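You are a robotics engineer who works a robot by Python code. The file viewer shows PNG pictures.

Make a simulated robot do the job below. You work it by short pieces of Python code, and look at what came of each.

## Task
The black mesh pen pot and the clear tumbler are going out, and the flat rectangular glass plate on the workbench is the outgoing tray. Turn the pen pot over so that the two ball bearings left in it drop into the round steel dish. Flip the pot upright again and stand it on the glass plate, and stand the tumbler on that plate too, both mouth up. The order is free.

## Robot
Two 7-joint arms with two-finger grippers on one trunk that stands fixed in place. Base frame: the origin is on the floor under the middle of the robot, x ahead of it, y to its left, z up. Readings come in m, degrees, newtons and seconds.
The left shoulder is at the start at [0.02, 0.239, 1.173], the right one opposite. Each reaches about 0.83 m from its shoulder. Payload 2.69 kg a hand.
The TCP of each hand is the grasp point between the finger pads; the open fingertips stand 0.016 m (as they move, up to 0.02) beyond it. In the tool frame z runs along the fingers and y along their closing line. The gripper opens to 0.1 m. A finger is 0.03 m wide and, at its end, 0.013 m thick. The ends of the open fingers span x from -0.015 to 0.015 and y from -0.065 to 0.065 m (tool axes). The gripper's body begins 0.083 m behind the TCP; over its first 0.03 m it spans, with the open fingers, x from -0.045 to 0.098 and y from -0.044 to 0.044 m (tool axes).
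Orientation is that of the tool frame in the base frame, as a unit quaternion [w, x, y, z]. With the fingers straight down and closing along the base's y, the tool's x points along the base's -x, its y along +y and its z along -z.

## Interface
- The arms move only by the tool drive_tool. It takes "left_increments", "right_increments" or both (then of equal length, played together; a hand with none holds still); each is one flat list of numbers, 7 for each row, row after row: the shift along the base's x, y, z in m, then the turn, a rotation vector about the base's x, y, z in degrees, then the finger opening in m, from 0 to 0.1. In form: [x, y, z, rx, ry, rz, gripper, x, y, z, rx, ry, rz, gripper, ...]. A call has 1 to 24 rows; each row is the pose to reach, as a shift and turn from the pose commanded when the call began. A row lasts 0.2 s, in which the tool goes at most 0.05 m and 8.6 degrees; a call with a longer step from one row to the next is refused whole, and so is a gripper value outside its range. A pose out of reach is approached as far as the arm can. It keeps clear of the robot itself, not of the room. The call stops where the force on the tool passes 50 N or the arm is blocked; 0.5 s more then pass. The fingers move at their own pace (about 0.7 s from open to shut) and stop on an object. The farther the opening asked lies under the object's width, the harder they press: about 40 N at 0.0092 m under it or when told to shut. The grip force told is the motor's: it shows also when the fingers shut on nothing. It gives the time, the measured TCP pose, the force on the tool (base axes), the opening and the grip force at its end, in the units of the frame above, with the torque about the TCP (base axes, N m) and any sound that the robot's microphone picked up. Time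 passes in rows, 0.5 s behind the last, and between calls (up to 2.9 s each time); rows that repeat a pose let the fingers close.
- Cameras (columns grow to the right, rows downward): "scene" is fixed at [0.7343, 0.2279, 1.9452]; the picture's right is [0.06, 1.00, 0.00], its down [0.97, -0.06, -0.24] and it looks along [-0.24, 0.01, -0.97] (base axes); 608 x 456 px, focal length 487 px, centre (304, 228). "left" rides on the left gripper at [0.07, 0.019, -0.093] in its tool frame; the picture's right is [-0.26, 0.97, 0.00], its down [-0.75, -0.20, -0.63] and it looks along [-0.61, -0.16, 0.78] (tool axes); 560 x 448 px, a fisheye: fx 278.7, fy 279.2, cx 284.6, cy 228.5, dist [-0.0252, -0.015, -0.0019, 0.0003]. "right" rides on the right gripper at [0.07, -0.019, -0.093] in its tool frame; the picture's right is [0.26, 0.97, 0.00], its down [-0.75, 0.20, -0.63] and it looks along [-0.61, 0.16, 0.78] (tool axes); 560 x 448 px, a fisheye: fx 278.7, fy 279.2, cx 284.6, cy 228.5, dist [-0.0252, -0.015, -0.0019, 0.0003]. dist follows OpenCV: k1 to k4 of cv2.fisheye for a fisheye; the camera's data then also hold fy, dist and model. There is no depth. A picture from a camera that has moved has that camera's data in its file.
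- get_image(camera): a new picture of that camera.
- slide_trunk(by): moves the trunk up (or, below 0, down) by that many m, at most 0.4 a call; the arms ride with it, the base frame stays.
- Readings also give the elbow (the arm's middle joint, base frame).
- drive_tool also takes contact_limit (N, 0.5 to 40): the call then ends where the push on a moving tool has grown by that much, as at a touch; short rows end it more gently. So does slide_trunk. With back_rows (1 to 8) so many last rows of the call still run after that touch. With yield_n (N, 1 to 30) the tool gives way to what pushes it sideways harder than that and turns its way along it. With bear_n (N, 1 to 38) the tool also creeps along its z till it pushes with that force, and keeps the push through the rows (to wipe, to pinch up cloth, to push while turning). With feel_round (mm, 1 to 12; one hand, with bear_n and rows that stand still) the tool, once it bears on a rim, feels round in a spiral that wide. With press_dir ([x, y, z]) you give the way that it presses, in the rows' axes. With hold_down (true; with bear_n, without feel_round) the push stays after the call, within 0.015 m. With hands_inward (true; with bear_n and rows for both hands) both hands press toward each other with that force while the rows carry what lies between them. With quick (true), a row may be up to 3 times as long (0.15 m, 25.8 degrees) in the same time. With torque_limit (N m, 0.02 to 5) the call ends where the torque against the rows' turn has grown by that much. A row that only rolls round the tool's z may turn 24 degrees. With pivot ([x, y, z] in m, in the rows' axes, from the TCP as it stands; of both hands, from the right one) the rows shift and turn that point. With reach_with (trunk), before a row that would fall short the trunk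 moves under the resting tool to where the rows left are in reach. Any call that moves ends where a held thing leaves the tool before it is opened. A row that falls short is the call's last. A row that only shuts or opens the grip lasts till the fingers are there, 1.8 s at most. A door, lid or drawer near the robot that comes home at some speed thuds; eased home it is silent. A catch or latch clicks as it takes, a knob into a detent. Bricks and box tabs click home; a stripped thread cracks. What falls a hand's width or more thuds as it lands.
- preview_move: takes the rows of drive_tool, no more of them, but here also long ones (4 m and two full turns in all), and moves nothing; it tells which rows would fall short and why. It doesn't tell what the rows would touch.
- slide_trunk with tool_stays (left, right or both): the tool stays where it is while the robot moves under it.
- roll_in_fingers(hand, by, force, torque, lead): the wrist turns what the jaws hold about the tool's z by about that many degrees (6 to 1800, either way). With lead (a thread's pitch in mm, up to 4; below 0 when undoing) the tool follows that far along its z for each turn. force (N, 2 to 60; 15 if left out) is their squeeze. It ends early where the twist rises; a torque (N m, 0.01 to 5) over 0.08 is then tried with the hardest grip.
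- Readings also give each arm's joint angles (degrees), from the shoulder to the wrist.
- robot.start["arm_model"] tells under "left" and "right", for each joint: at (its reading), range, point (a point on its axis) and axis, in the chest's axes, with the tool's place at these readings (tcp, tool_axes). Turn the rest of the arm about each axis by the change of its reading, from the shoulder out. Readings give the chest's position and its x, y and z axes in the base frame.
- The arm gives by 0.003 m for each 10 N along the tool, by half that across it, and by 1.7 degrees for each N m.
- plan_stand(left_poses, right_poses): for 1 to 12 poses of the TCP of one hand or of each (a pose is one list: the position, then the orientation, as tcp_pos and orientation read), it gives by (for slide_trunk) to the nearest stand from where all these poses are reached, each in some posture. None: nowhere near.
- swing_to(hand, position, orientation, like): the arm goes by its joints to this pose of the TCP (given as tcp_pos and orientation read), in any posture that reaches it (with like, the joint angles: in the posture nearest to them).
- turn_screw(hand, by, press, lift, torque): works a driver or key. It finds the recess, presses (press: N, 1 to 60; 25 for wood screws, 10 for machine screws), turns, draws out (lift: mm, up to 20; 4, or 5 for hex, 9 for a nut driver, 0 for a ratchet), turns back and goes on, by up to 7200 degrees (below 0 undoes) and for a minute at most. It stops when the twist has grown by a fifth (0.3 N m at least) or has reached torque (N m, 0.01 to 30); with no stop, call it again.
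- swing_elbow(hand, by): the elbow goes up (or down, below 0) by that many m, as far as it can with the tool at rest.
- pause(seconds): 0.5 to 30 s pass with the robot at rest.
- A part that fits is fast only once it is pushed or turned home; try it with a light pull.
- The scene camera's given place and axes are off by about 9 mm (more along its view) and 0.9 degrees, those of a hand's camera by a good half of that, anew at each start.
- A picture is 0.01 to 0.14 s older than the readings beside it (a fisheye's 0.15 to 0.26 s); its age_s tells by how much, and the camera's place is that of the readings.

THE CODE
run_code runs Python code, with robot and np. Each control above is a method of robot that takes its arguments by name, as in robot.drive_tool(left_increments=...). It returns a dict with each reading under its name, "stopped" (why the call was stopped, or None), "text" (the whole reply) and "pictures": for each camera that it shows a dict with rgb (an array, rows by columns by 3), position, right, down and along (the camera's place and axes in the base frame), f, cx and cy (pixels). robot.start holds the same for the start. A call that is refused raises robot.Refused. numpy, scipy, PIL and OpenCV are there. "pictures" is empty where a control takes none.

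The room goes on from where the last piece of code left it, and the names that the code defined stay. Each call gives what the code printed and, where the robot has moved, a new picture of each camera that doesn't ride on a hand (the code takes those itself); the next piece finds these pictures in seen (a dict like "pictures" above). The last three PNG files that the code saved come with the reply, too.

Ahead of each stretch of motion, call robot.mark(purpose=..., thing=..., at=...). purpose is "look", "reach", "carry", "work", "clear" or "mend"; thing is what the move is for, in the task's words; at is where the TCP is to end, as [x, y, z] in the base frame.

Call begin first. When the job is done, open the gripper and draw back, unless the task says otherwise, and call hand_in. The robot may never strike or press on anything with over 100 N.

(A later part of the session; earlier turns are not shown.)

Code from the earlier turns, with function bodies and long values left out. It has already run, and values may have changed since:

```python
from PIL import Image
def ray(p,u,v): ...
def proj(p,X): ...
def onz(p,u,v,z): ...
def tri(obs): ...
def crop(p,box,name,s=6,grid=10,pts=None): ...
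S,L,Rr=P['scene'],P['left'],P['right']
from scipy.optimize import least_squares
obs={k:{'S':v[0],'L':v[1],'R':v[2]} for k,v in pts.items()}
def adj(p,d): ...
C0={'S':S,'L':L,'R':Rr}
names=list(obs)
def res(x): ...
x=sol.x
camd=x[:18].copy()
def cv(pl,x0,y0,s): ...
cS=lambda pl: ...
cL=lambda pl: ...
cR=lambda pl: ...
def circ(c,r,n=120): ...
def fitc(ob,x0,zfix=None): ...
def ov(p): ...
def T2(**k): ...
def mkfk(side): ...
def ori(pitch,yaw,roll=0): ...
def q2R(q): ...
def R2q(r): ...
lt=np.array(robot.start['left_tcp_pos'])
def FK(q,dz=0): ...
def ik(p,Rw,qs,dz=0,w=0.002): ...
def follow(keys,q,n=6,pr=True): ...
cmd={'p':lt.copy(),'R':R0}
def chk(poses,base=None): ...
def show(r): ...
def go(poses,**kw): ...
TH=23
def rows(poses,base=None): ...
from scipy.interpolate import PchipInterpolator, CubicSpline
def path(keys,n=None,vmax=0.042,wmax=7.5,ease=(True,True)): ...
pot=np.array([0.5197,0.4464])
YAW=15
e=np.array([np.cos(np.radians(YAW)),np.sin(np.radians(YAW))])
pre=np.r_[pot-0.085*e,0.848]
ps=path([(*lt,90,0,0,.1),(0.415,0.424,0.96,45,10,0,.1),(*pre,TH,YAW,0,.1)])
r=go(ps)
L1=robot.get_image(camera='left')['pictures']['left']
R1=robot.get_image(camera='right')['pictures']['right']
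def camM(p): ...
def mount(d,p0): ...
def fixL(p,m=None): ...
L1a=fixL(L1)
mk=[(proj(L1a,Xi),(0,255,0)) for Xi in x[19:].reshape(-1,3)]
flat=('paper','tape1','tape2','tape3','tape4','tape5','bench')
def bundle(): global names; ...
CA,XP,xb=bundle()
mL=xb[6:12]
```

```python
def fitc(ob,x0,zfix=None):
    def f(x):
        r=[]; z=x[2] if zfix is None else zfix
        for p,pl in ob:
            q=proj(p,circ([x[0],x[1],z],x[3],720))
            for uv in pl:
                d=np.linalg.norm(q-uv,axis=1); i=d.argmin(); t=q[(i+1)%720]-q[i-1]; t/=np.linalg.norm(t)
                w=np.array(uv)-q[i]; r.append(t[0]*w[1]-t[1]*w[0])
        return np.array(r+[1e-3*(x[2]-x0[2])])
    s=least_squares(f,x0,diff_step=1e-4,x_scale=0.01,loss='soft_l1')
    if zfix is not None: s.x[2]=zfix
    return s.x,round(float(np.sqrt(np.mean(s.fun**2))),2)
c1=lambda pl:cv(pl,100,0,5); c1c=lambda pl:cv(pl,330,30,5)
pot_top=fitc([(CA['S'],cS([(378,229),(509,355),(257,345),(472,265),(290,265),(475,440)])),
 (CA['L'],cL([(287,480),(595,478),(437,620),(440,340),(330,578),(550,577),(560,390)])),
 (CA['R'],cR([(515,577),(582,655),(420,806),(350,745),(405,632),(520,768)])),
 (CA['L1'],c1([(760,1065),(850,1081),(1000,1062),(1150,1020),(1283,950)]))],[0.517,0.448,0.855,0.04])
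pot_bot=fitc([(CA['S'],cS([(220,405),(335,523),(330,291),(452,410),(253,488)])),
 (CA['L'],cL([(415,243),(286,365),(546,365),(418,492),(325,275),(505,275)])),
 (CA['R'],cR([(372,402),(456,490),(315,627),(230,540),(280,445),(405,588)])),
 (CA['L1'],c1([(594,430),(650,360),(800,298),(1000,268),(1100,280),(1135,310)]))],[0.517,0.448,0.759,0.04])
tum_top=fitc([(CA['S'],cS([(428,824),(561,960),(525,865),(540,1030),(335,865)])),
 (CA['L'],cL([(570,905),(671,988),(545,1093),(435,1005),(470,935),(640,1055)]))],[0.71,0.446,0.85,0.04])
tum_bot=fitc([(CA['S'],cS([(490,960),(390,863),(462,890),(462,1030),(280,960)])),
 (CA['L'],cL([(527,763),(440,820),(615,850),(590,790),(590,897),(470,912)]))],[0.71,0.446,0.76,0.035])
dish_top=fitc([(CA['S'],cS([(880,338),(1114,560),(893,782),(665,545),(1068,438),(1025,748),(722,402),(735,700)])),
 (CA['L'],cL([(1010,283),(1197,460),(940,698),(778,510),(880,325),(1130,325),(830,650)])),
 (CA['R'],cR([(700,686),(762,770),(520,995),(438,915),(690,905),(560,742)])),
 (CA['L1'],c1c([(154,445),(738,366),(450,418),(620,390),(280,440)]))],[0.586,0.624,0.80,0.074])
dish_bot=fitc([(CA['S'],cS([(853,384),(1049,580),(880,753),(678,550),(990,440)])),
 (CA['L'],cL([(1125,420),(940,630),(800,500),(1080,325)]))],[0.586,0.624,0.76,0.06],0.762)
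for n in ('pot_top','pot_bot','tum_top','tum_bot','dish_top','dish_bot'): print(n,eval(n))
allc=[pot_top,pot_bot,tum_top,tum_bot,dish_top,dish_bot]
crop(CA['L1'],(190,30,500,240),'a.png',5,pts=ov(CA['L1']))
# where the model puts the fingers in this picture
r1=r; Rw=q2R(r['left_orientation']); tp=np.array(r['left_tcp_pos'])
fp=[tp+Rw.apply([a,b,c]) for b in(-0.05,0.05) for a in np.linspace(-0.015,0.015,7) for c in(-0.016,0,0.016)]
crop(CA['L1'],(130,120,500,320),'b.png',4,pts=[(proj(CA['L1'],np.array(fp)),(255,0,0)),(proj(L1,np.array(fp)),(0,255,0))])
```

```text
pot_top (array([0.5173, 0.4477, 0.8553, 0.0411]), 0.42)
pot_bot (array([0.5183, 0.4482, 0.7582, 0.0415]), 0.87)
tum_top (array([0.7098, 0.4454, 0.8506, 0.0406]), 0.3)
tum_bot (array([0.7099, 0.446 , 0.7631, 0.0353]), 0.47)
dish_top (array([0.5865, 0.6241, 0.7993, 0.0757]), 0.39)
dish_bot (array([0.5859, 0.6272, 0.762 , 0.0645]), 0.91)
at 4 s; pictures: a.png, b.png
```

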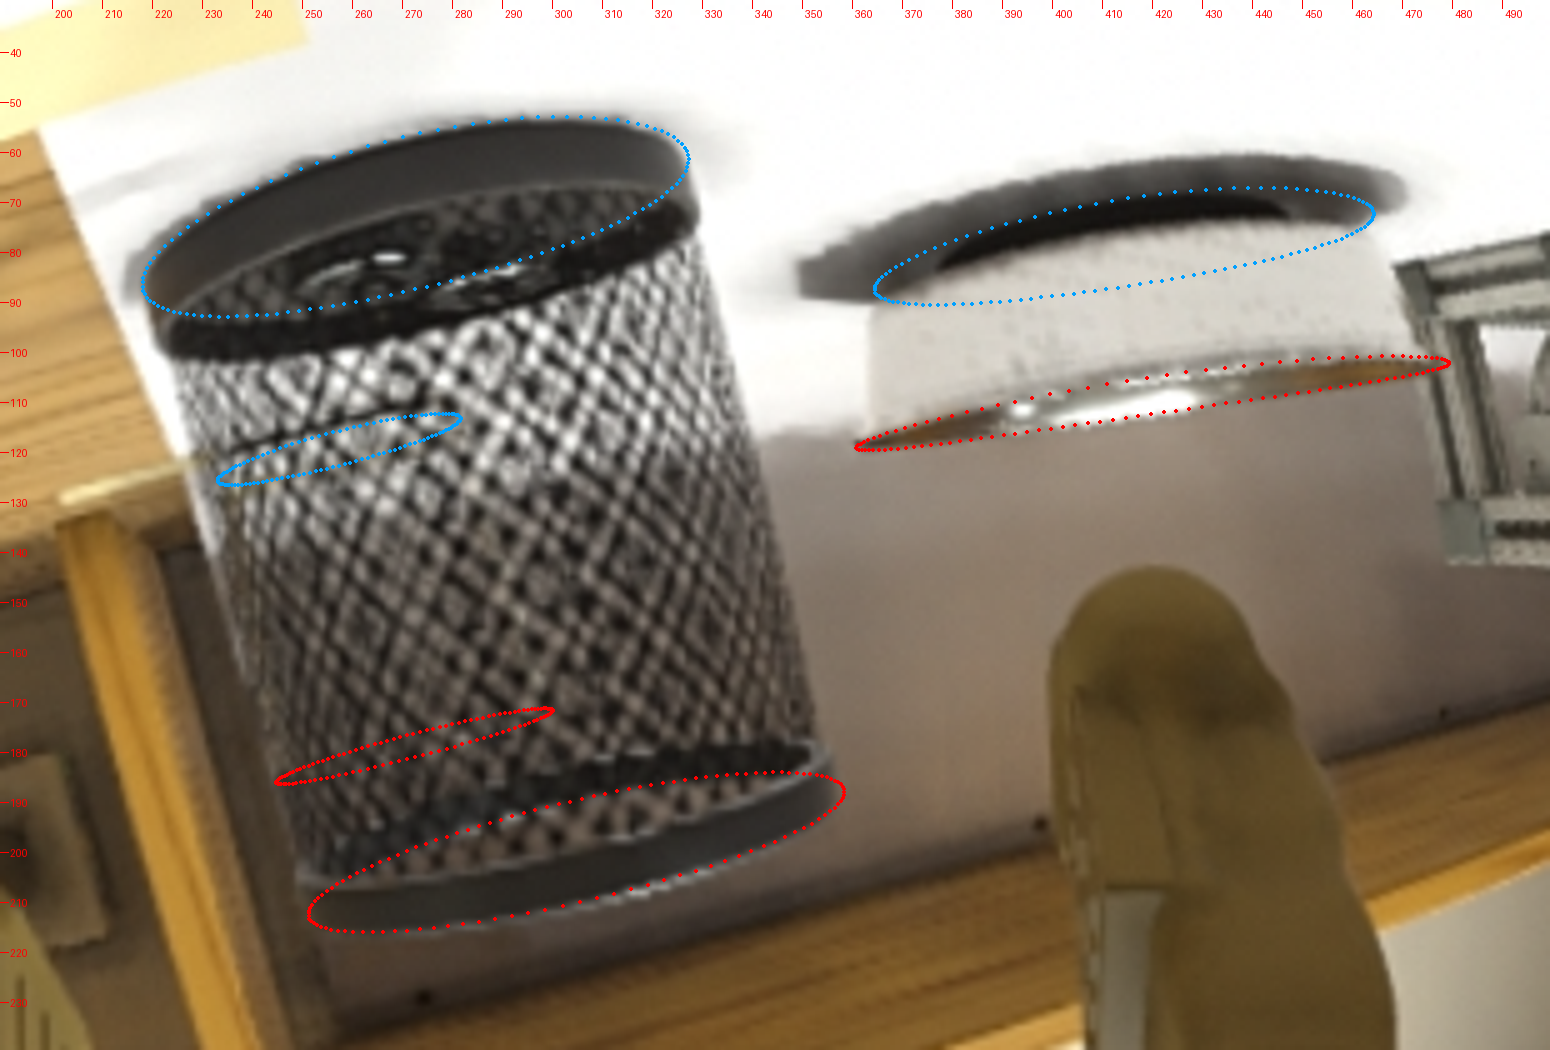

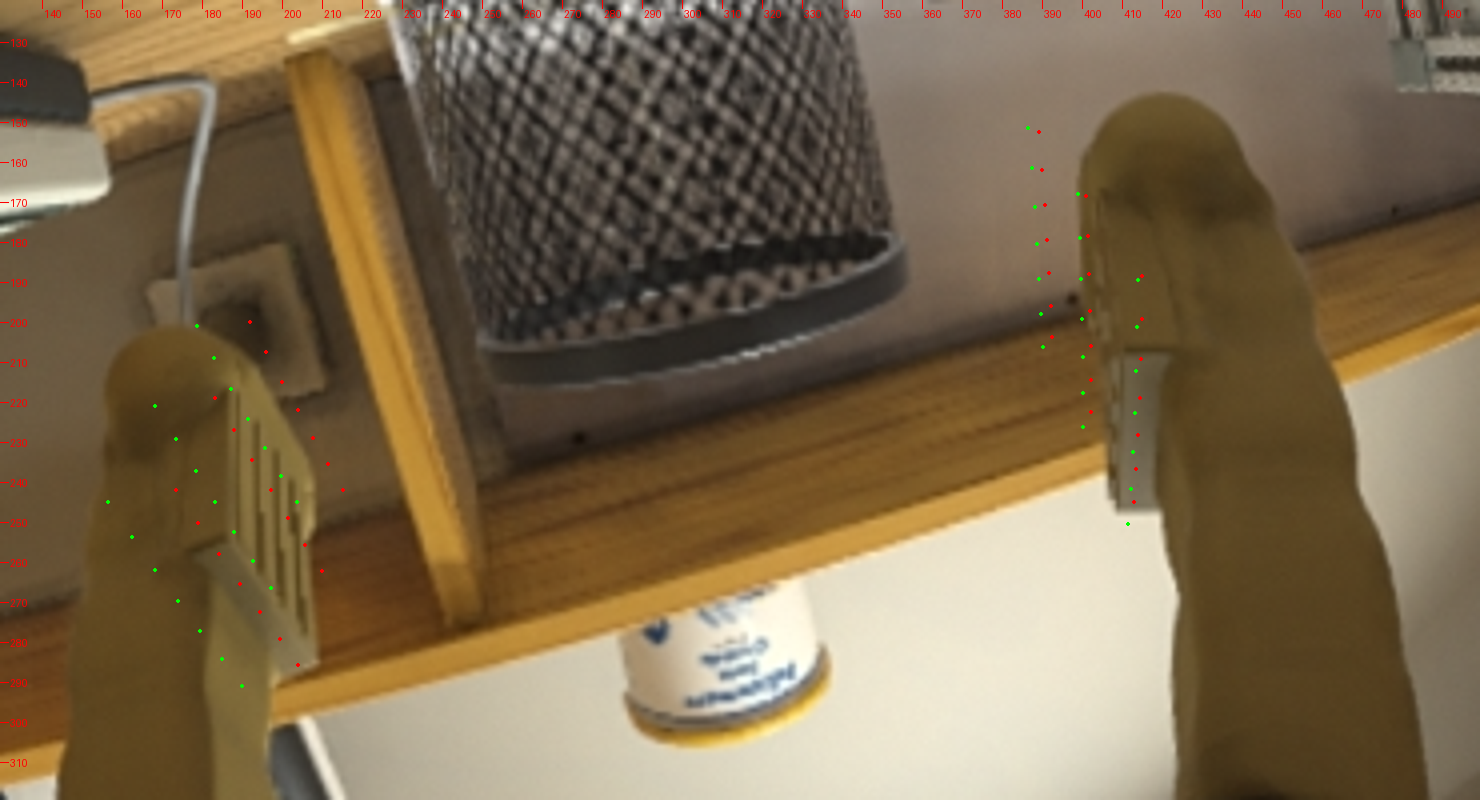

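```python
crop(L1,(140,190,230,300),'a.png',10)
crop(L1,(385,135,475,260),'b.png',9)
crop(seen['scene'],(330,105,430,235),'c.png',9)
```

```text
at 4 s; pictures: a.png, b.png, c.png
```

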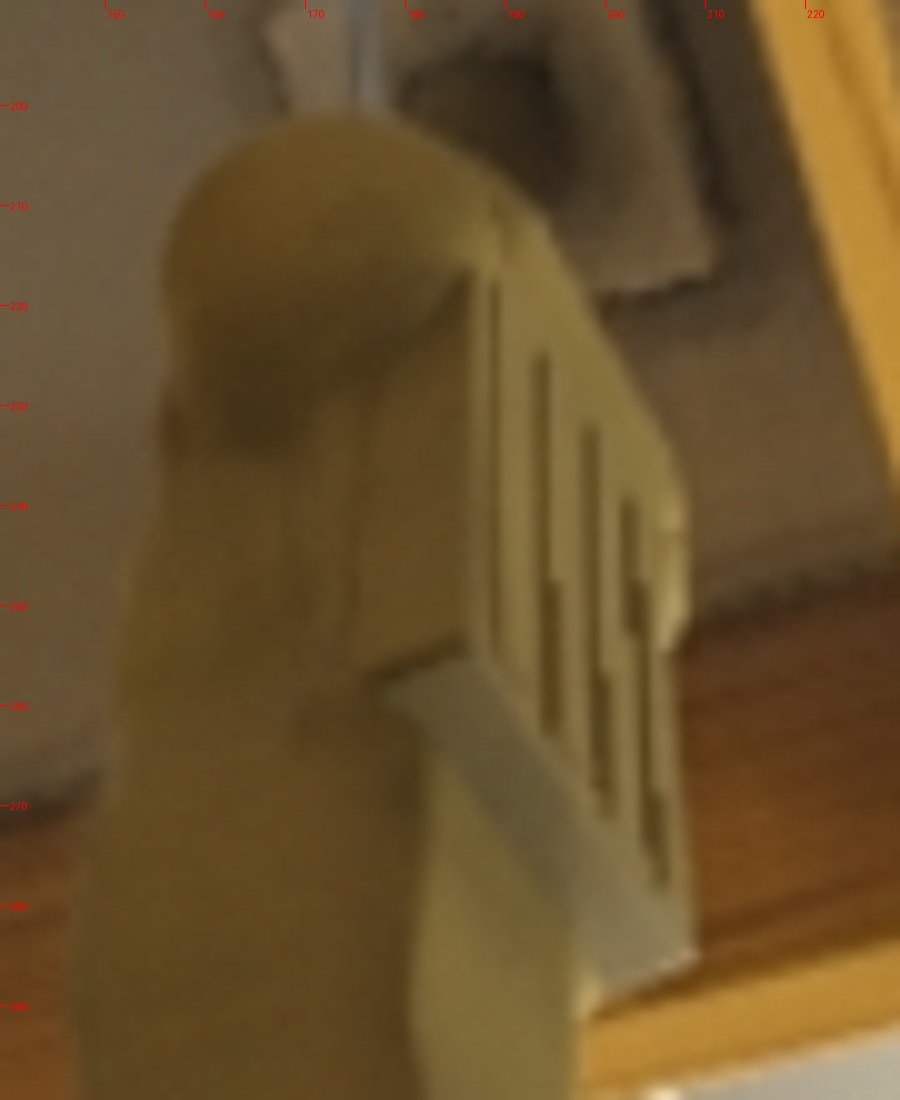

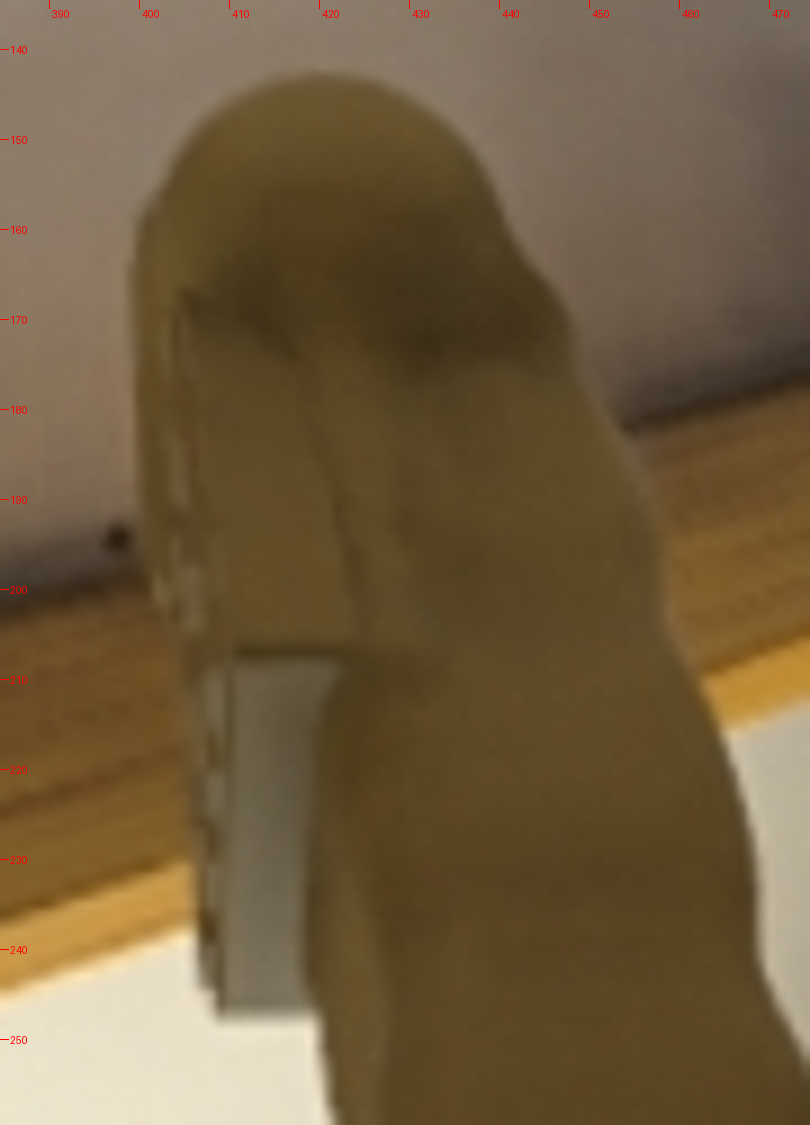

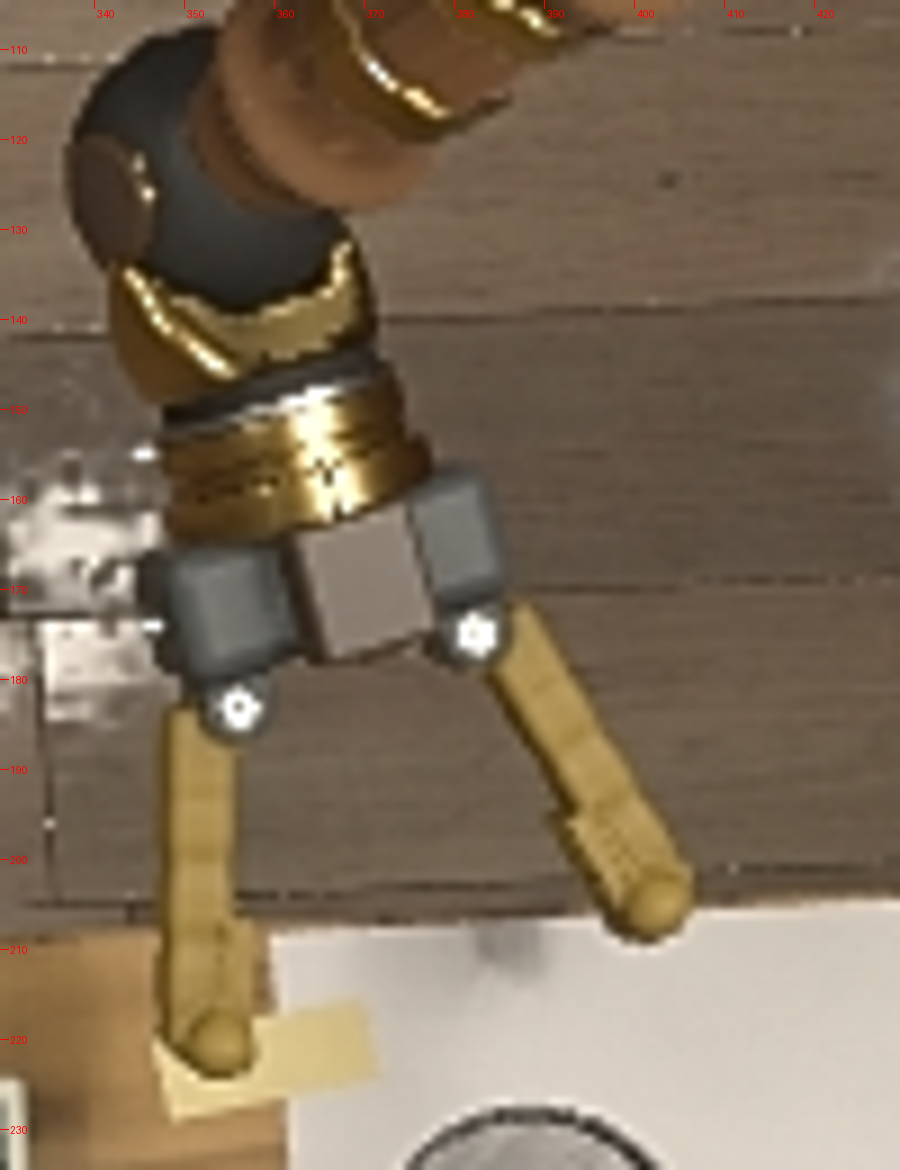

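```python
def tooray(p,uv,mir=False):
    o,d=ray(p,*uv); o=Rw.inv().apply(o-tp); d=Rw.inv().apply(d)
    if mir: o=o*[1,-1,1]; d=d*[1,-1,1]
    return o,d
for nm,a,b in [('back near',(186.5,255),(409.3,207.3)),('back far',(208.7,284.7),(408.3,247.3)),('front near',(186.5,216),(404,166.5)),('tip ball',(173,217),(420,163))]:
    for cam in (CA['L1'],L1):
        rs=[tooray(cam,a,True),tooray(cam,b)]
        A=sum(np.eye(3)-np.outer(d,d) for o,d in rs); bb=sum((np.eye(3)-np.outer(d,d))@o for o,d in rs)
        X=np.linalg.solve(A,bb); print(nm,X,[round(float(np.linalg.norm((np.eye(3)-np.outer(d,d))@(X-o))),4) for o,d in rs])
print('cam in tool',tooray(CA['L1'],(284,228))[0])
Sc=adj(seen['scene'],xb[:6])
for nm,uv in [('tipA',(353.8,220.3)),('tipB',(401.8,204.5)),('padbackA',(357.3,207)),('padbackB',(391.8,195.5)),('pivA',(356,183)),('pivB',(382.3,175))]:
    o,d=tooray(Sc,uv); xx=-0.02 if 'piv' in nm else -0.008
    print(nm,o+d*(xx-o[0])/d[0])
print(cmd['p'],tp, np.degrees((Rw*cmd['R'].inv()).as_rotvec()))
```

```text
back near [ 0.0073  0.0472 -0.0169] [0.0001, 0.0001]
back near [-0.0124  0.0576  0.0081] [0.0004, 0.0004]
back far [-0.0156  0.0477 -0.0157] [0.0003, 0.0003]
back far [-0.0418  0.0589  0.0112] [0.0001, 0.0001]
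front near [0.0079 0.0562 0.0133] [0.0002, 0.0002]
front near [-0.0114  0.0686  0.045 ] [0.0002, 0.0002]
tip ball [0.0081 0.0653 0.0145] [0.0008, 0.0008]
tip ball [-0.0115  0.08    0.0471] [0.0005, 0.0005]
cam in tool [ 0.0752  0.016  -0.0988]
tipA [-0.008  -0.0578  0.0021]
tipB [-0.008   0.0618  0.0012]
padbackA [-0.008  -0.0415 -0.0252]
padbackB [-0.008   0.0442 -0.0263]
pivA [-0.02   -0.0321 -0.0807]
pivB [-0.02    0.0315 -0.0802]
[0.4376 0.4244 0.848 ] [0.4352 0.4259 0.8491] [-0.1759  0.0134  0.0428]
at 4 s; pictures: none, as the robot has not moved
```

```python
ZT=0.758; pot=np.array([0.5178,0.4479])
g=np.r_[pot-0.001*e+[0,-0.0007],0.8275]
ps=path([(*cmd['p'],TH,YAW,0,.1),(*g,TH,YAW,0,.1)],vmax=0.022)
ps+= [(g,ori(TH,YAW),0.075)]*2
print(chk(ps))
robot.mark(purpose='reach',thing='black mesh pen pot',at=[float(v) for v in g])
r=go(ps)
L2=robot.get_image(camera='left')['pictures']['left']
Image.fromarray(L2['rgb']).resize((1120,896),Image.LANCZOS).save('left.png')
crop(robot.get_image(camera='scene')['pictures']['scene'],(335,150,515,365),'a.png',5)
```

```text
(9, np.float64(0.0191), np.float64(0.0))
{'stopped': None, 'time': 6.2, 'left_tcp_pos': [0.5141, 0.4462, 0.8277], 'left_orientation': [0.547, -0.11, 0.827, 0.071], 'left_force': [0.2, 0.3, 2.3], 'left_wrist_torque': [-0.01, 0.0, -0.03], 'left_width': 0.0801, 'left_finger_force': 18.2, 'left_joint angles': [103.4, 46.6, 9.9, 105.1, -19.6, 64.7, -21.3], 'left_elbow': [0.2442, 0.469, 1.1966], 'chest position': [0.0208, 0.0001, 1.1724]}
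  > left joints allow a turn about the tool's z of: [220.0, -240.0]
at 6 s; pictures: scene, left.png, a.png
```

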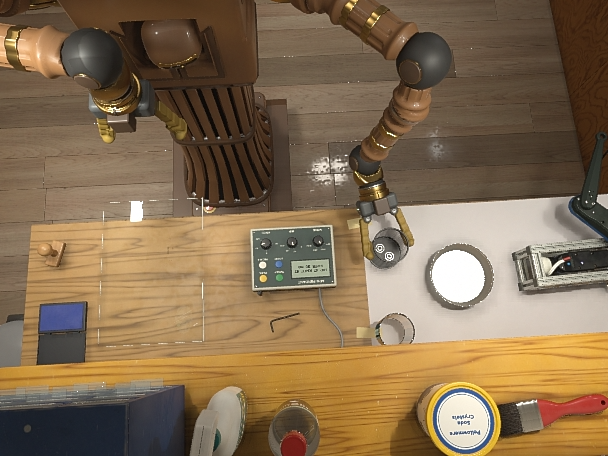

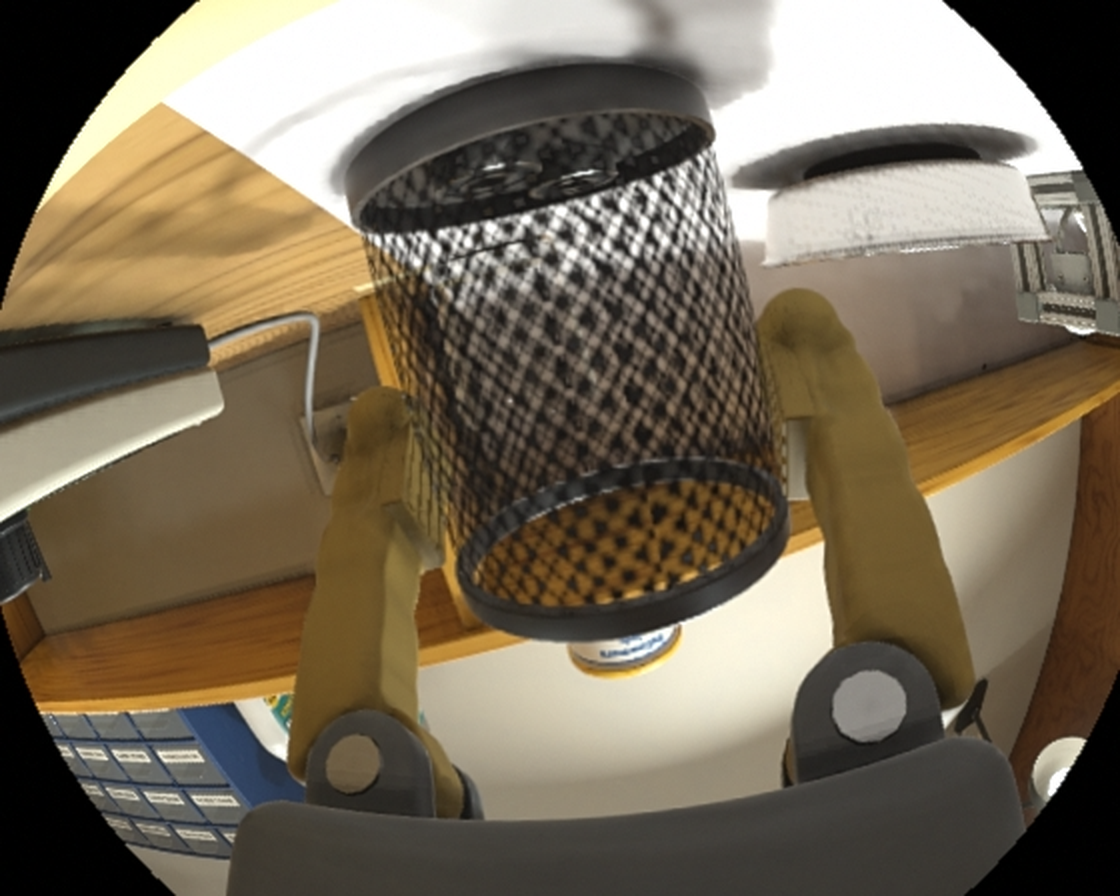

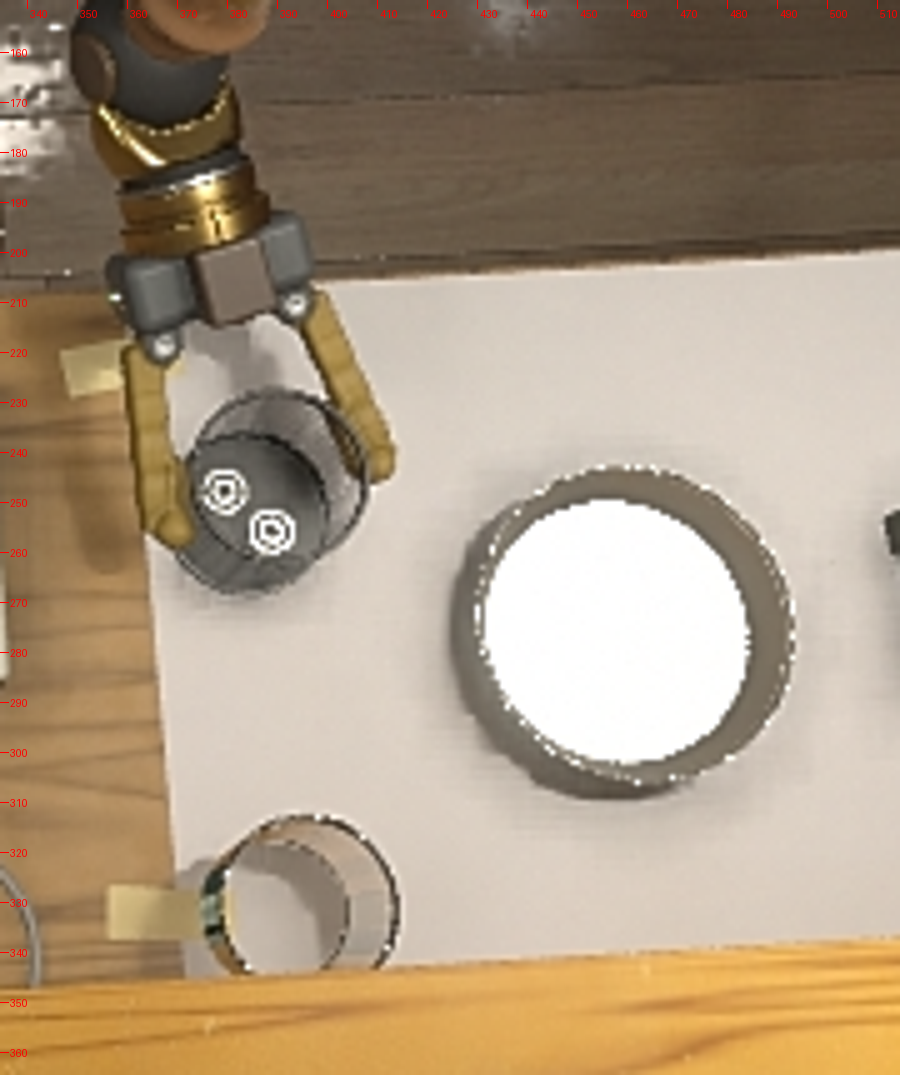

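```python
tpg=np.array(r['left_tcp_pos']); Rg=q2R(r['left_orientation'])
a_t=Rg.inv().apply([0,0,1]); base_t=Rg.inv().apply(np.r_[pot,ZT]-tpg); H=0.0973; RP=0.0412
dish=np.array([0.5865,0.6241]); DZ=0.7995
def ringt(c,a,rad,n=36):
    u=np.cross(a,[0,1,0]);u/=np.linalg.norm(u);v=np.cross(a,u);t=np.linspace(0,2*np.pi,n,endpoint=False)
    return c+rad*(np.outer(np.cos(t),u)+np.outer(np.sin(t),v))
potpts=np.vstack([ringt(base_t+a_t*h,a_t,RP) for h in np.linspace(0,H,12)])
def boxp(x0,x1,y0,y1,z0,z1,n=7): return np.array([[a,b,c] for a in np.linspace(x0,x1,n) for b in np.linspace(y0,y1,n) for c in np.linspace(z0,z1,n)])
def handpts(w=0.08):
    o=w/2+0.022
    return np.vstack([boxp(-.015,.015,w/2,o,-.083,.02),boxp(-.015,.015,-o,-w/2,-.083,.02),boxp(-.045,.098,-.044,.044,-.113,-.083),boxp(-.05,.05,-.05,.05,-.26,-.113)])
def clear(p,Rw_,held=potpts,tum=True,w=0.08):
    out={}
    for nm,Q in (('held',held),('hand',handpts(w))):
        if Q is None: continue
        W=p+Rw_.apply(Q); d={}
        m=W[:,0]>0.39; d['tab']=(W[m,2].min()-ZT) if m.any() else 1
        rr=np.linalg.norm(W[:,:2]-dish,axis=1); d['dish']=np.hypot(np.maximum(rr-0.076,0),np.maximum(W[:,2]-DZ,0)).min()
        if tum: rr=np.linalg.norm(W[:,:2]-[0.71,0.4456],axis=1); d['tum']=np.hypot(np.maximum(rr-0.041,0),np.maximum(W[:,2]-0.851,0)).min()
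        def bx(lo,hi): return np.linalg.norm(np.maximum(np.maximum(np.array(lo)-W,W-np.array(hi)),0),axis=1).min()
        d['frame']=bx([0.3,0.765,0.7],[0.7,1.2,1.0]); d['shelf']=bx([0.735,-0.45,0.985],[1,1.2,1.4]); d['div']=bx([0.745,0.355,0.7],[1,0.378,1.0])
        d['instr']=min(bx([0.44,0.12,0.7],[0.605,0.325,0.82]),bx([0.6,0.135,0.7],[0.62,0.155,0.845]))
        out[nm]=d
    return out
def lipinfo(p,Rw_):
    a=Rw_.apply(a_t); dn=np.array([0,0,-1.])+a[2]*a; dn/=np.linalg.norm(dn)+1e-9
    mouth=p+Rw_.apply(base_t+a_t*H); return mouth+RP*dn,mouth,np.degrees(np.arccos(np.clip(a[2],-1,1))),a
def pourkey(pitch,yaw,roll,back,z):
    Rw_=ori(pitch,yaw,roll); lip,m,t,a=lipinfo(np.zeros(3),Rw_); eh=a[:2]/np.linalg.norm(a[:2])
    return (*(np.r_[dish-back*eh,z]-lip),pitch,yaw,roll,0.075)
K=[(*cmd['p'],TH,YAW,0,.075),(cmd['p'][0]+0.002,cmd['p'][1]+0.006,0.858,TH,YAW,-3,.075),(0.545,0.51,0.882,19,18,-38,.075),
   pourkey(14,21,-78,0.034,0.848),pourkey(12,22,-98,0.022,0.836),pourkey(9,22,-120,0.02,0.826),pourkey(6,22,-145,0.02,0.821),pourkey(2,22,-168,0.024,0.821)]
def report(ps,**kw):
    for p,Rw_,w in ps:
        lip,m,t,a=lipinfo(p,Rw_); c=clear(p,Rw_,**kw)
        print(p.round(3),'tilt %.0f'%t,'lip',(lip-np.r_[dish,0]).round(3),' | '.join(nm+' '+min(d,key=d.get)+' %.3f'%min(d.values()) for nm,d in c.items()))
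psA=path(K[:4],vmax=0.03,wmax=7.5); print(chk(psA)); report(psA)
psB=path(K[3:],vmax=0.03,wmax=4.6); print(len(psB)); report(psB)
print(robot.preview_move(left_increments=rows(psA[1::2]+psB[1::2]+psB[-1:]))['text'])
```

```text
(14, np.float64(0.0207), np.float64(7.47))
[0.517 0.448 0.838] tilt 0 lip [-0.081 -0.136  0.865] held tab 0.010 | hand tab 0.022
[0.519 0.453 0.858] tilt 3 lip [-0.076 -0.129  0.884] held tab 0.028 | hand tab 0.040
[0.523 0.466 0.87 ] tilt 9 lip [-0.076 -0.114  0.89 ] held tab 0.036 | hand tab 0.047
[0.528 0.478 0.875] tilt 16 lip [-0.075 -0.101  0.89 ] held tab 0.039 | hand tab 0.049
[0.533 0.489 0.879] tilt 23 lip [-0.072 -0.089  0.888] held tab 0.041 | hand dish 0.047
[0.539 0.5   0.881] tilt 29 lip [-0.069 -0.078  0.885] held dish 0.039 | hand dish 0.040
[0.546 0.511 0.882] tilt 36 lip [-0.063 -0.068  0.879] held dish 0.033 | hand dish 0.032
[0.556 0.522 0.882] tilt 43 lip [-0.054 -0.058  0.873] held dish 0.028 | hand dish 0.024
[0.569 0.533 0.882] tilt 50 lip [-0.042 -0.05   0.867] held dish 0.025 | hand dish 0.020
[0.585 0.543 0.882] tilt 57 lip [-0.026 -0.042  0.861] held dish 0.025 | hand dish 0.018
[0.603 0.553 0.882] tilt 64 lip [-0.007 -0.034  0.856] held dish 0.028 | hand dish 0.016
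[0.618 0.561 0.881] tilt 69 lip [ 0.008 -0.03   0.852] held dish 0.032 | hand dish 0.015
[0.627 0.565 0.881] tilt 72 lip [ 0.018 -0.027  0.849] held dish 0.034 | hand dish 0.015
[0.631 0.567 0.881] tilt 74 lip [ 0.022 -0.026  0.848] held dish 0.035 | hand dish 0.015
23
[0.63  0.569 0.881] tilt 75 lip [ 0.022 -0.024  0.847] held dish 0.035 | hand dish 0.015
[0.628 0.573 0.881] tilt 78 lip [ 0.02  -0.022  0.845] held dish 0.035 | hand dish 0.015
[0.625 0.578 0.881] tilt 82 lip [ 0.019 -0.02   0.842] held dish 0.036 | hand dish 0.016
[0.623 0.582 0.88 ] tilt 86 lip [ 0.017 -0.018  0.84 ] held dish 0.037 | hand dish 0.016
[0.62  0.586 0.88 ] tilt 90 lip [ 0.016 -0.016  0.837] held dish 0.038 | hand dish 0.015
[0.617 0.59  0.88 ] tilt 94 lip [ 0.016 -0.015  0.835] held dish 0.036 | hand dish 0.014
[0.615 0.593 0.879] tilt 99 lip [ 0.015 -0.014  0.833] held dish 0.033 | hand dish 0.013
[0.613 0.597 0.879] tilt 103 lip [ 0.015 -0.013  0.831] held dish 0.031 | hand dish 0.013
[0.61  0.6   0.878] tilt 107 lip [ 0.015 -0.013  0.829] held dish 0.029 | hand dish 0.013
[0.608 0.602 0.877] tilt 111 lip [ 0.016 -0.013  0.827] held dish 0.027 | hand dish 0.013
[0.606 0.605 0.876] tilt 115 lip [ 0.016 -0.012  0.825] held dish 0.026 | hand dish 0.014
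[0.603 0.608 0.875] tilt 119 lip [ 0.016 -0.012  0.824] held dish 0.025 | hand dish 0.015
[0.6   0.611 0.875] tilt 123 lip [ 0.016 -0.011  0.823] held dish 0.024 | hand dish 0.016
[0.598 0.613 0.874] tilt 127 lip [ 0.016 -0.01   0.822] held dish 0.023 | hand dish 0.018
[0.595 0.616 0.873] tilt 131 lip [ 0.017 -0.009  0.821] held dish 0.022 | hand dish 0.020
[0.593 0.618 0.872] tilt 134 lip [ 0.018 -0.009  0.821] held dish 0.022 | hand dish 0.022
[0.591 0.619 0.871] tilt 138 lip [ 0.019 -0.009  0.821] held dish 0.021 | hand dish 0.022
[0.589 0.62  0.87 ] tilt 142 lip [ 0.02  -0.008  0.821] held dish 0.021 | hand dish 0.022
[0.587 0.621 0.869] tilt 145 lip [ 0.021 -0.006  0.821] held dish 0.021 | hand dish 0.023
[0.586 0.622 0.868] tilt 148 lip [ 0.023 -0.005  0.821] held dish 0.021 | hand dish 0.023
[0.584 0.623 0.867] tilt 150 lip [ 0.023 -0.003  0.821] held dish 0.021 | hand dish 0.024
[0.584 0.623 0.867] tilt 152 lip [ 0.024 -0.002  0.821] held dish 0.021 | hand dish 0.024
[0.583 0.623 0.866] tilt 152 lip [ 0.024 -0.001  0.821] held dish 0.022 | hand dish 0.024
every row is in reach
at 6 s; pictures: scene
```

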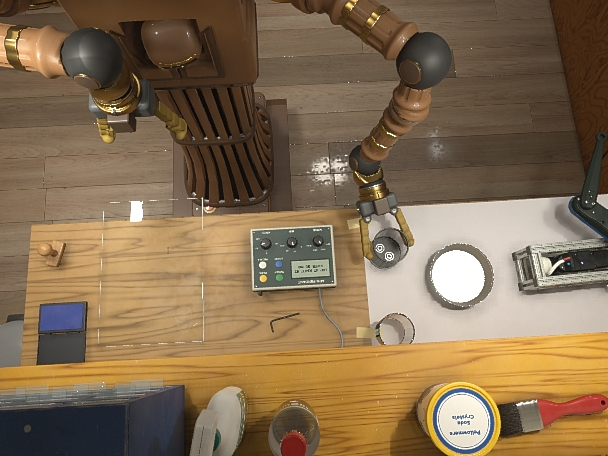

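```python
def pk(pitch,yaw,roll,off,z):
    Rw_=ori(pitch,yaw,roll); lip,m,t,a=lipinfo(np.zeros(3),Rw_)
    return (*(np.r_[dish+off,z]-lip),pitch,yaw,roll,0.075)
K=[(*cmd['p'],TH,YAW,0,.075),(cmd['p'][0]+0.003,cmd['p'][1]+0.007,0.858,TH,YAW,-3,.075),(0.555,0.51,0.882,19,15,-36,.075),
   pk(14,14,-74,[-0.004,-0.036],0.850),pk(11,14,-98,[0.006,-0.021],0.835),pk(8,14,-120,[0.011,-0.015],0.825),pk(4,14,-145,[0.018,-0.009],0.820),pk(-3,14,-172,[0.028,0.0],0.821)]
psA=path(K[:4],vmax=0.03,wmax=7.5); print(chk(psA)); report(psA[::2]+psA[-1:])
psB=path(K[3:],n=23); report(psB[::2])
pv=robot.preview_move(left_increments=rows(psA[1::2]+psB[1::2]+psB[-1:]))['text']; print(pv)
assert 'every row' in pv
robot.mark(purpose='carry',thing='black mesh pen pot',at=[float(v) for v in psA[-1][0]])
r=go(psA)
L3=robot.get_image(camera='left')['pictures']['left']
Image.fromarray(L3['rgb']).resize((1120,896),Image.LANCZOS).save('left.png')
crop(robot.get_image(camera='scene')['pictures']['scene'],(335,150,535,365),'a.png',5)
```

```text
(14, np.float64(0.0199), np.float64(6.92))
[0.517 0.449 0.837] tilt 0 lip [-0.082 -0.136  0.864] held tab 0.009 | hand tab 0.021
[0.526 0.466 0.869] tilt 8 lip [-0.072 -0.114  0.89 ] held tab 0.036 | hand tab 0.047
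[0.541 0.49  0.879] tilt 21 lip [-0.063 -0.088  0.889] held tab 0.041 | hand dish 0.043
[0.556 0.511 0.882] tilt 34 lip [-0.051 -0.067  0.881] held dish 0.032 | hand dish 0.030
[0.572 0.529 0.882] tilt 47 lip [-0.036 -0.052  0.87 ] held dish 0.027 | hand dish 0.022
[0.589 0.544 0.881] tilt 61 lip [-0.018 -0.041  0.858] held dish 0.029 | hand dish 0.016
[0.6   0.551 0.88 ] tilt 69 lip [-0.006 -0.036  0.851] held dish 0.031 | hand dish 0.014
[0.602 0.552 0.88 ] tilt 70 lip [-0.004 -0.036  0.85 ] held dish 0.032 | hand dish 0.014
[0.602 0.555 0.88 ] tilt 72 lip [-0.003 -0.035  0.849] held dish 0.032 | hand dish 0.014
[0.604 0.565 0.88 ] tilt 79 lip [ 0.001 -0.028  0.843] held dish 0.034 | hand dish 0.014
[0.605 0.576 0.879] tilt 89 lip [ 0.004 -0.023  0.837] held dish 0.037 | hand dish 0.014
[0.605 0.586 0.879] tilt 98 lip [ 0.008 -0.019  0.832] held dish 0.033 | hand dish 0.013
[0.603 0.595 0.877] tilt 107 lip [ 0.009 -0.017  0.828] held dish 0.028 | hand dish 0.012
[0.6   0.603 0.875] tilt 116 lip [ 0.012 -0.014  0.824] held dish 0.025 | hand dish 0.013
[0.597 0.612 0.873] tilt 125 lip [ 0.014 -0.011  0.822] held dish 0.022 | hand dish 0.016
[0.594 0.619 0.871] tilt 133 lip [ 0.017 -0.009  0.82 ] held dish 0.021 | hand dish 0.018
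[0.59  0.623 0.869] tilt 142 lip [ 0.02  -0.009  0.82 ] held dish 0.020 | hand dish 0.015
[0.587 0.625 0.866] tilt 150 lip [ 0.024 -0.007  0.82 ] held dish 0.021 | hand dish 0.015
[0.584 0.627 0.864] tilt 156 lip [ 0.027 -0.002  0.821] held dish 0.021 | hand dish 0.015
[0.583 0.627 0.863] tilt 158 lip [ 0.028 -0.     0.821] held dish 0.022 | hand dish 0.014
every row is in reach
{'stopped': None, 'time': 10.2, 'left_tcp_pos': [0.6003, 0.5533, 0.8802], 'left_orientation': [0.535, -0.546, 0.566, -0.308], 'left_force': [-0.6, -0.7, -2.0], 'left_wrist_torque': [0.05, 0.03, -0.01], 'left_width': 0.0801, 'left_finger_force': 17.9, 'left_joint angles': [92.2, 62.3, 38.0, 80.1, -38.0, 41.5, 49.0], 'left_elbow': [0.1884, 0.515, 1.1574], 'chest position': [0.021, 0.0003, 1.1724]}
  > left joints allow a turn about the tool's z of: [360.0, -190.0]
at 10 s; pictures: scene, left.png, a.png
```

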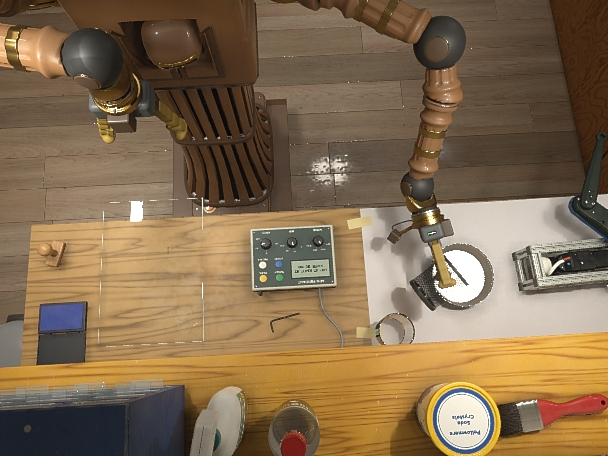

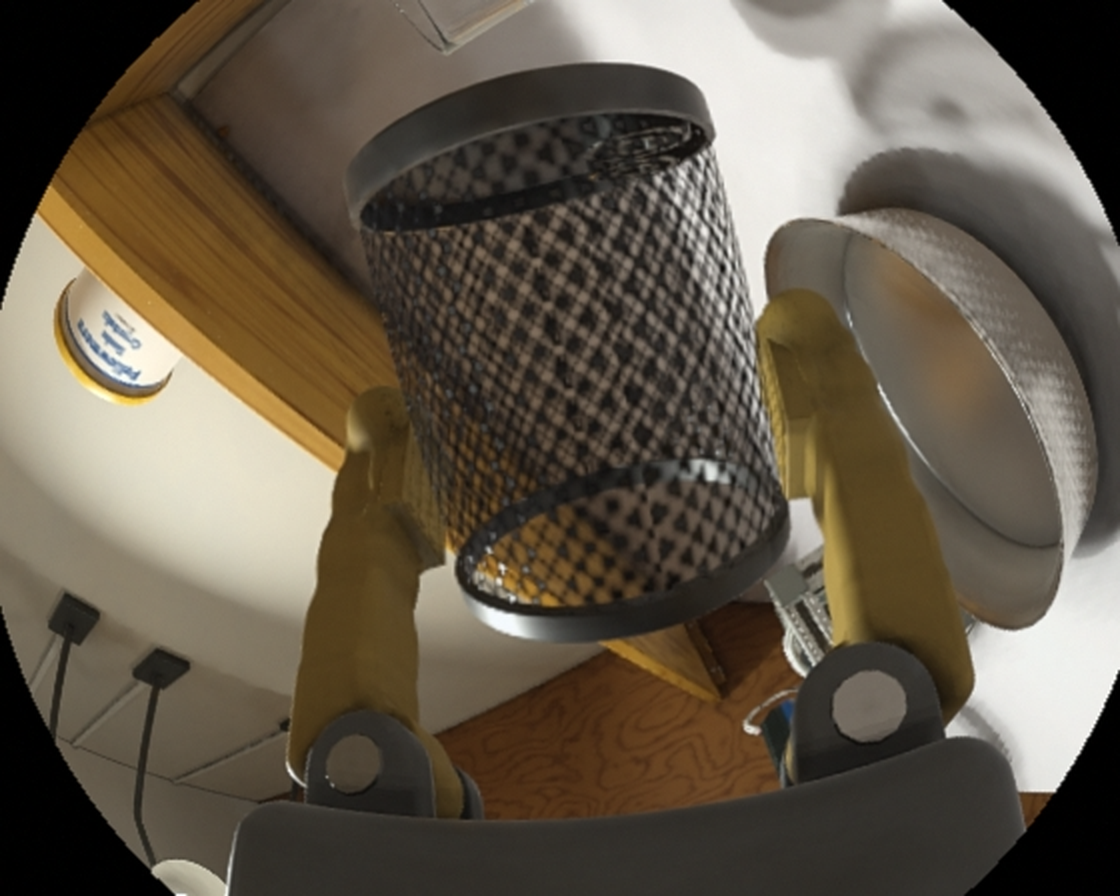

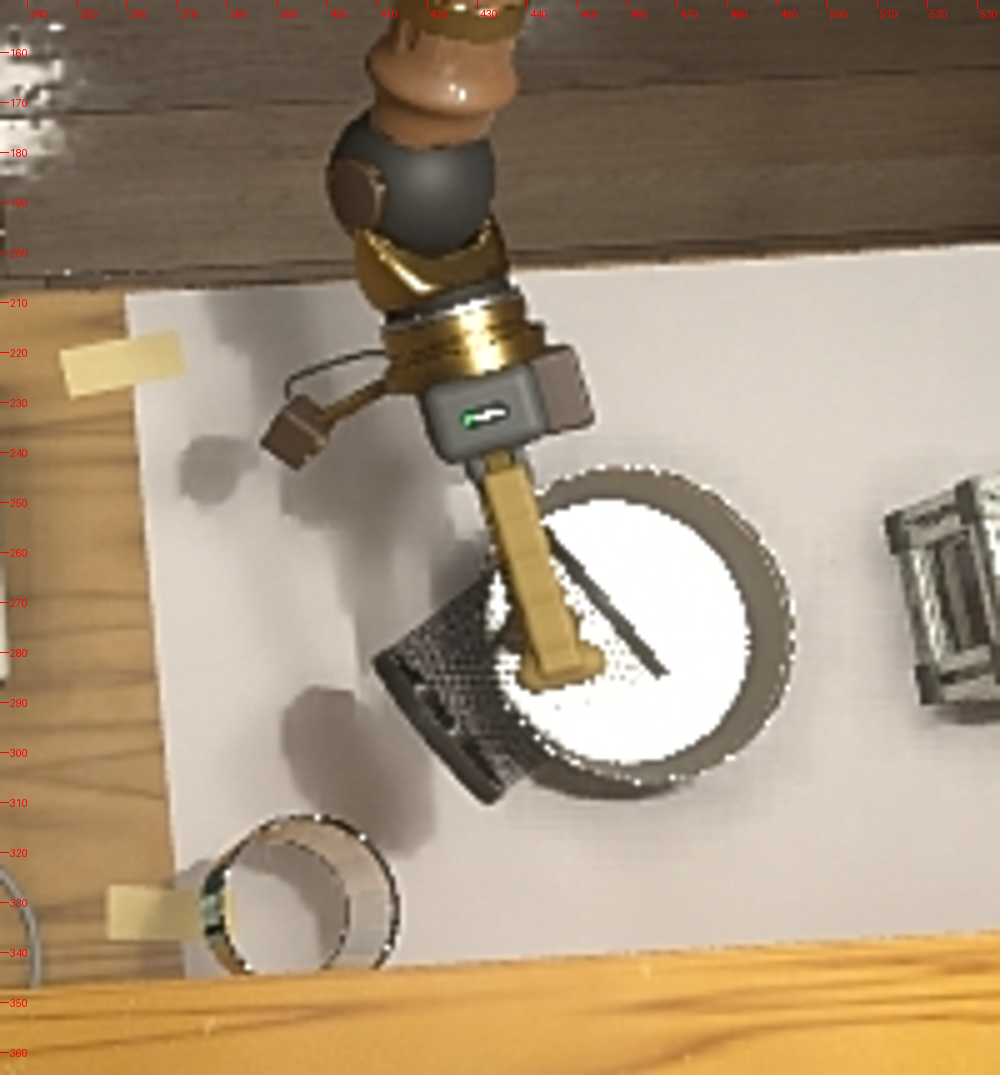

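```python
print(chk(psB))
robot.mark(purpose='work',thing='turn the pen pot over above the round steel dish',at=[float(v) for v in psB[-1][0]])
r=go(psB)
L4=robot.get_image(camera='left')['pictures']['left']
Image.fromarray(L4['rgb']).resize((1120,896),Image.LANCZOS).save('left.png')
crop(robot.get_image(camera='scene')['pictures']['scene'],(335,150,535,365),'a.png',5)
crop(robot.get_image(camera='right')['pictures']['right'],(400,140,560,300),'c.png',6)
```

```text
(23, np.float64(0.0061), np.float64(4.87))
{'stopped': None, 'time': 15.4, 'left_tcp_pos': [0.5784, 0.6274, 0.8641], 'left_orientation': [-0.14, 0.688, 0.038, 0.711], 'left_force': [-0.4, -0.3, -1.1], 'left_wrist_torque': [-0.03, 0.04, -0.02], 'left_width': 0.0801, 'left_finger_force': 17.8, 'left_joint angles': [60.1, 61.4, 67.5, 55.5, -67.2, 51.9, 169.8], 'left_elbow': [0.1712, 0.5084, 1.0766], 'chest position': [0.02, -0.0001, 1.1727]}
  > left joints allow a turn about the tool's z of: [360.0, 0.0]
at 15 s; pictures: scene, left.png, a.png, c.png
```

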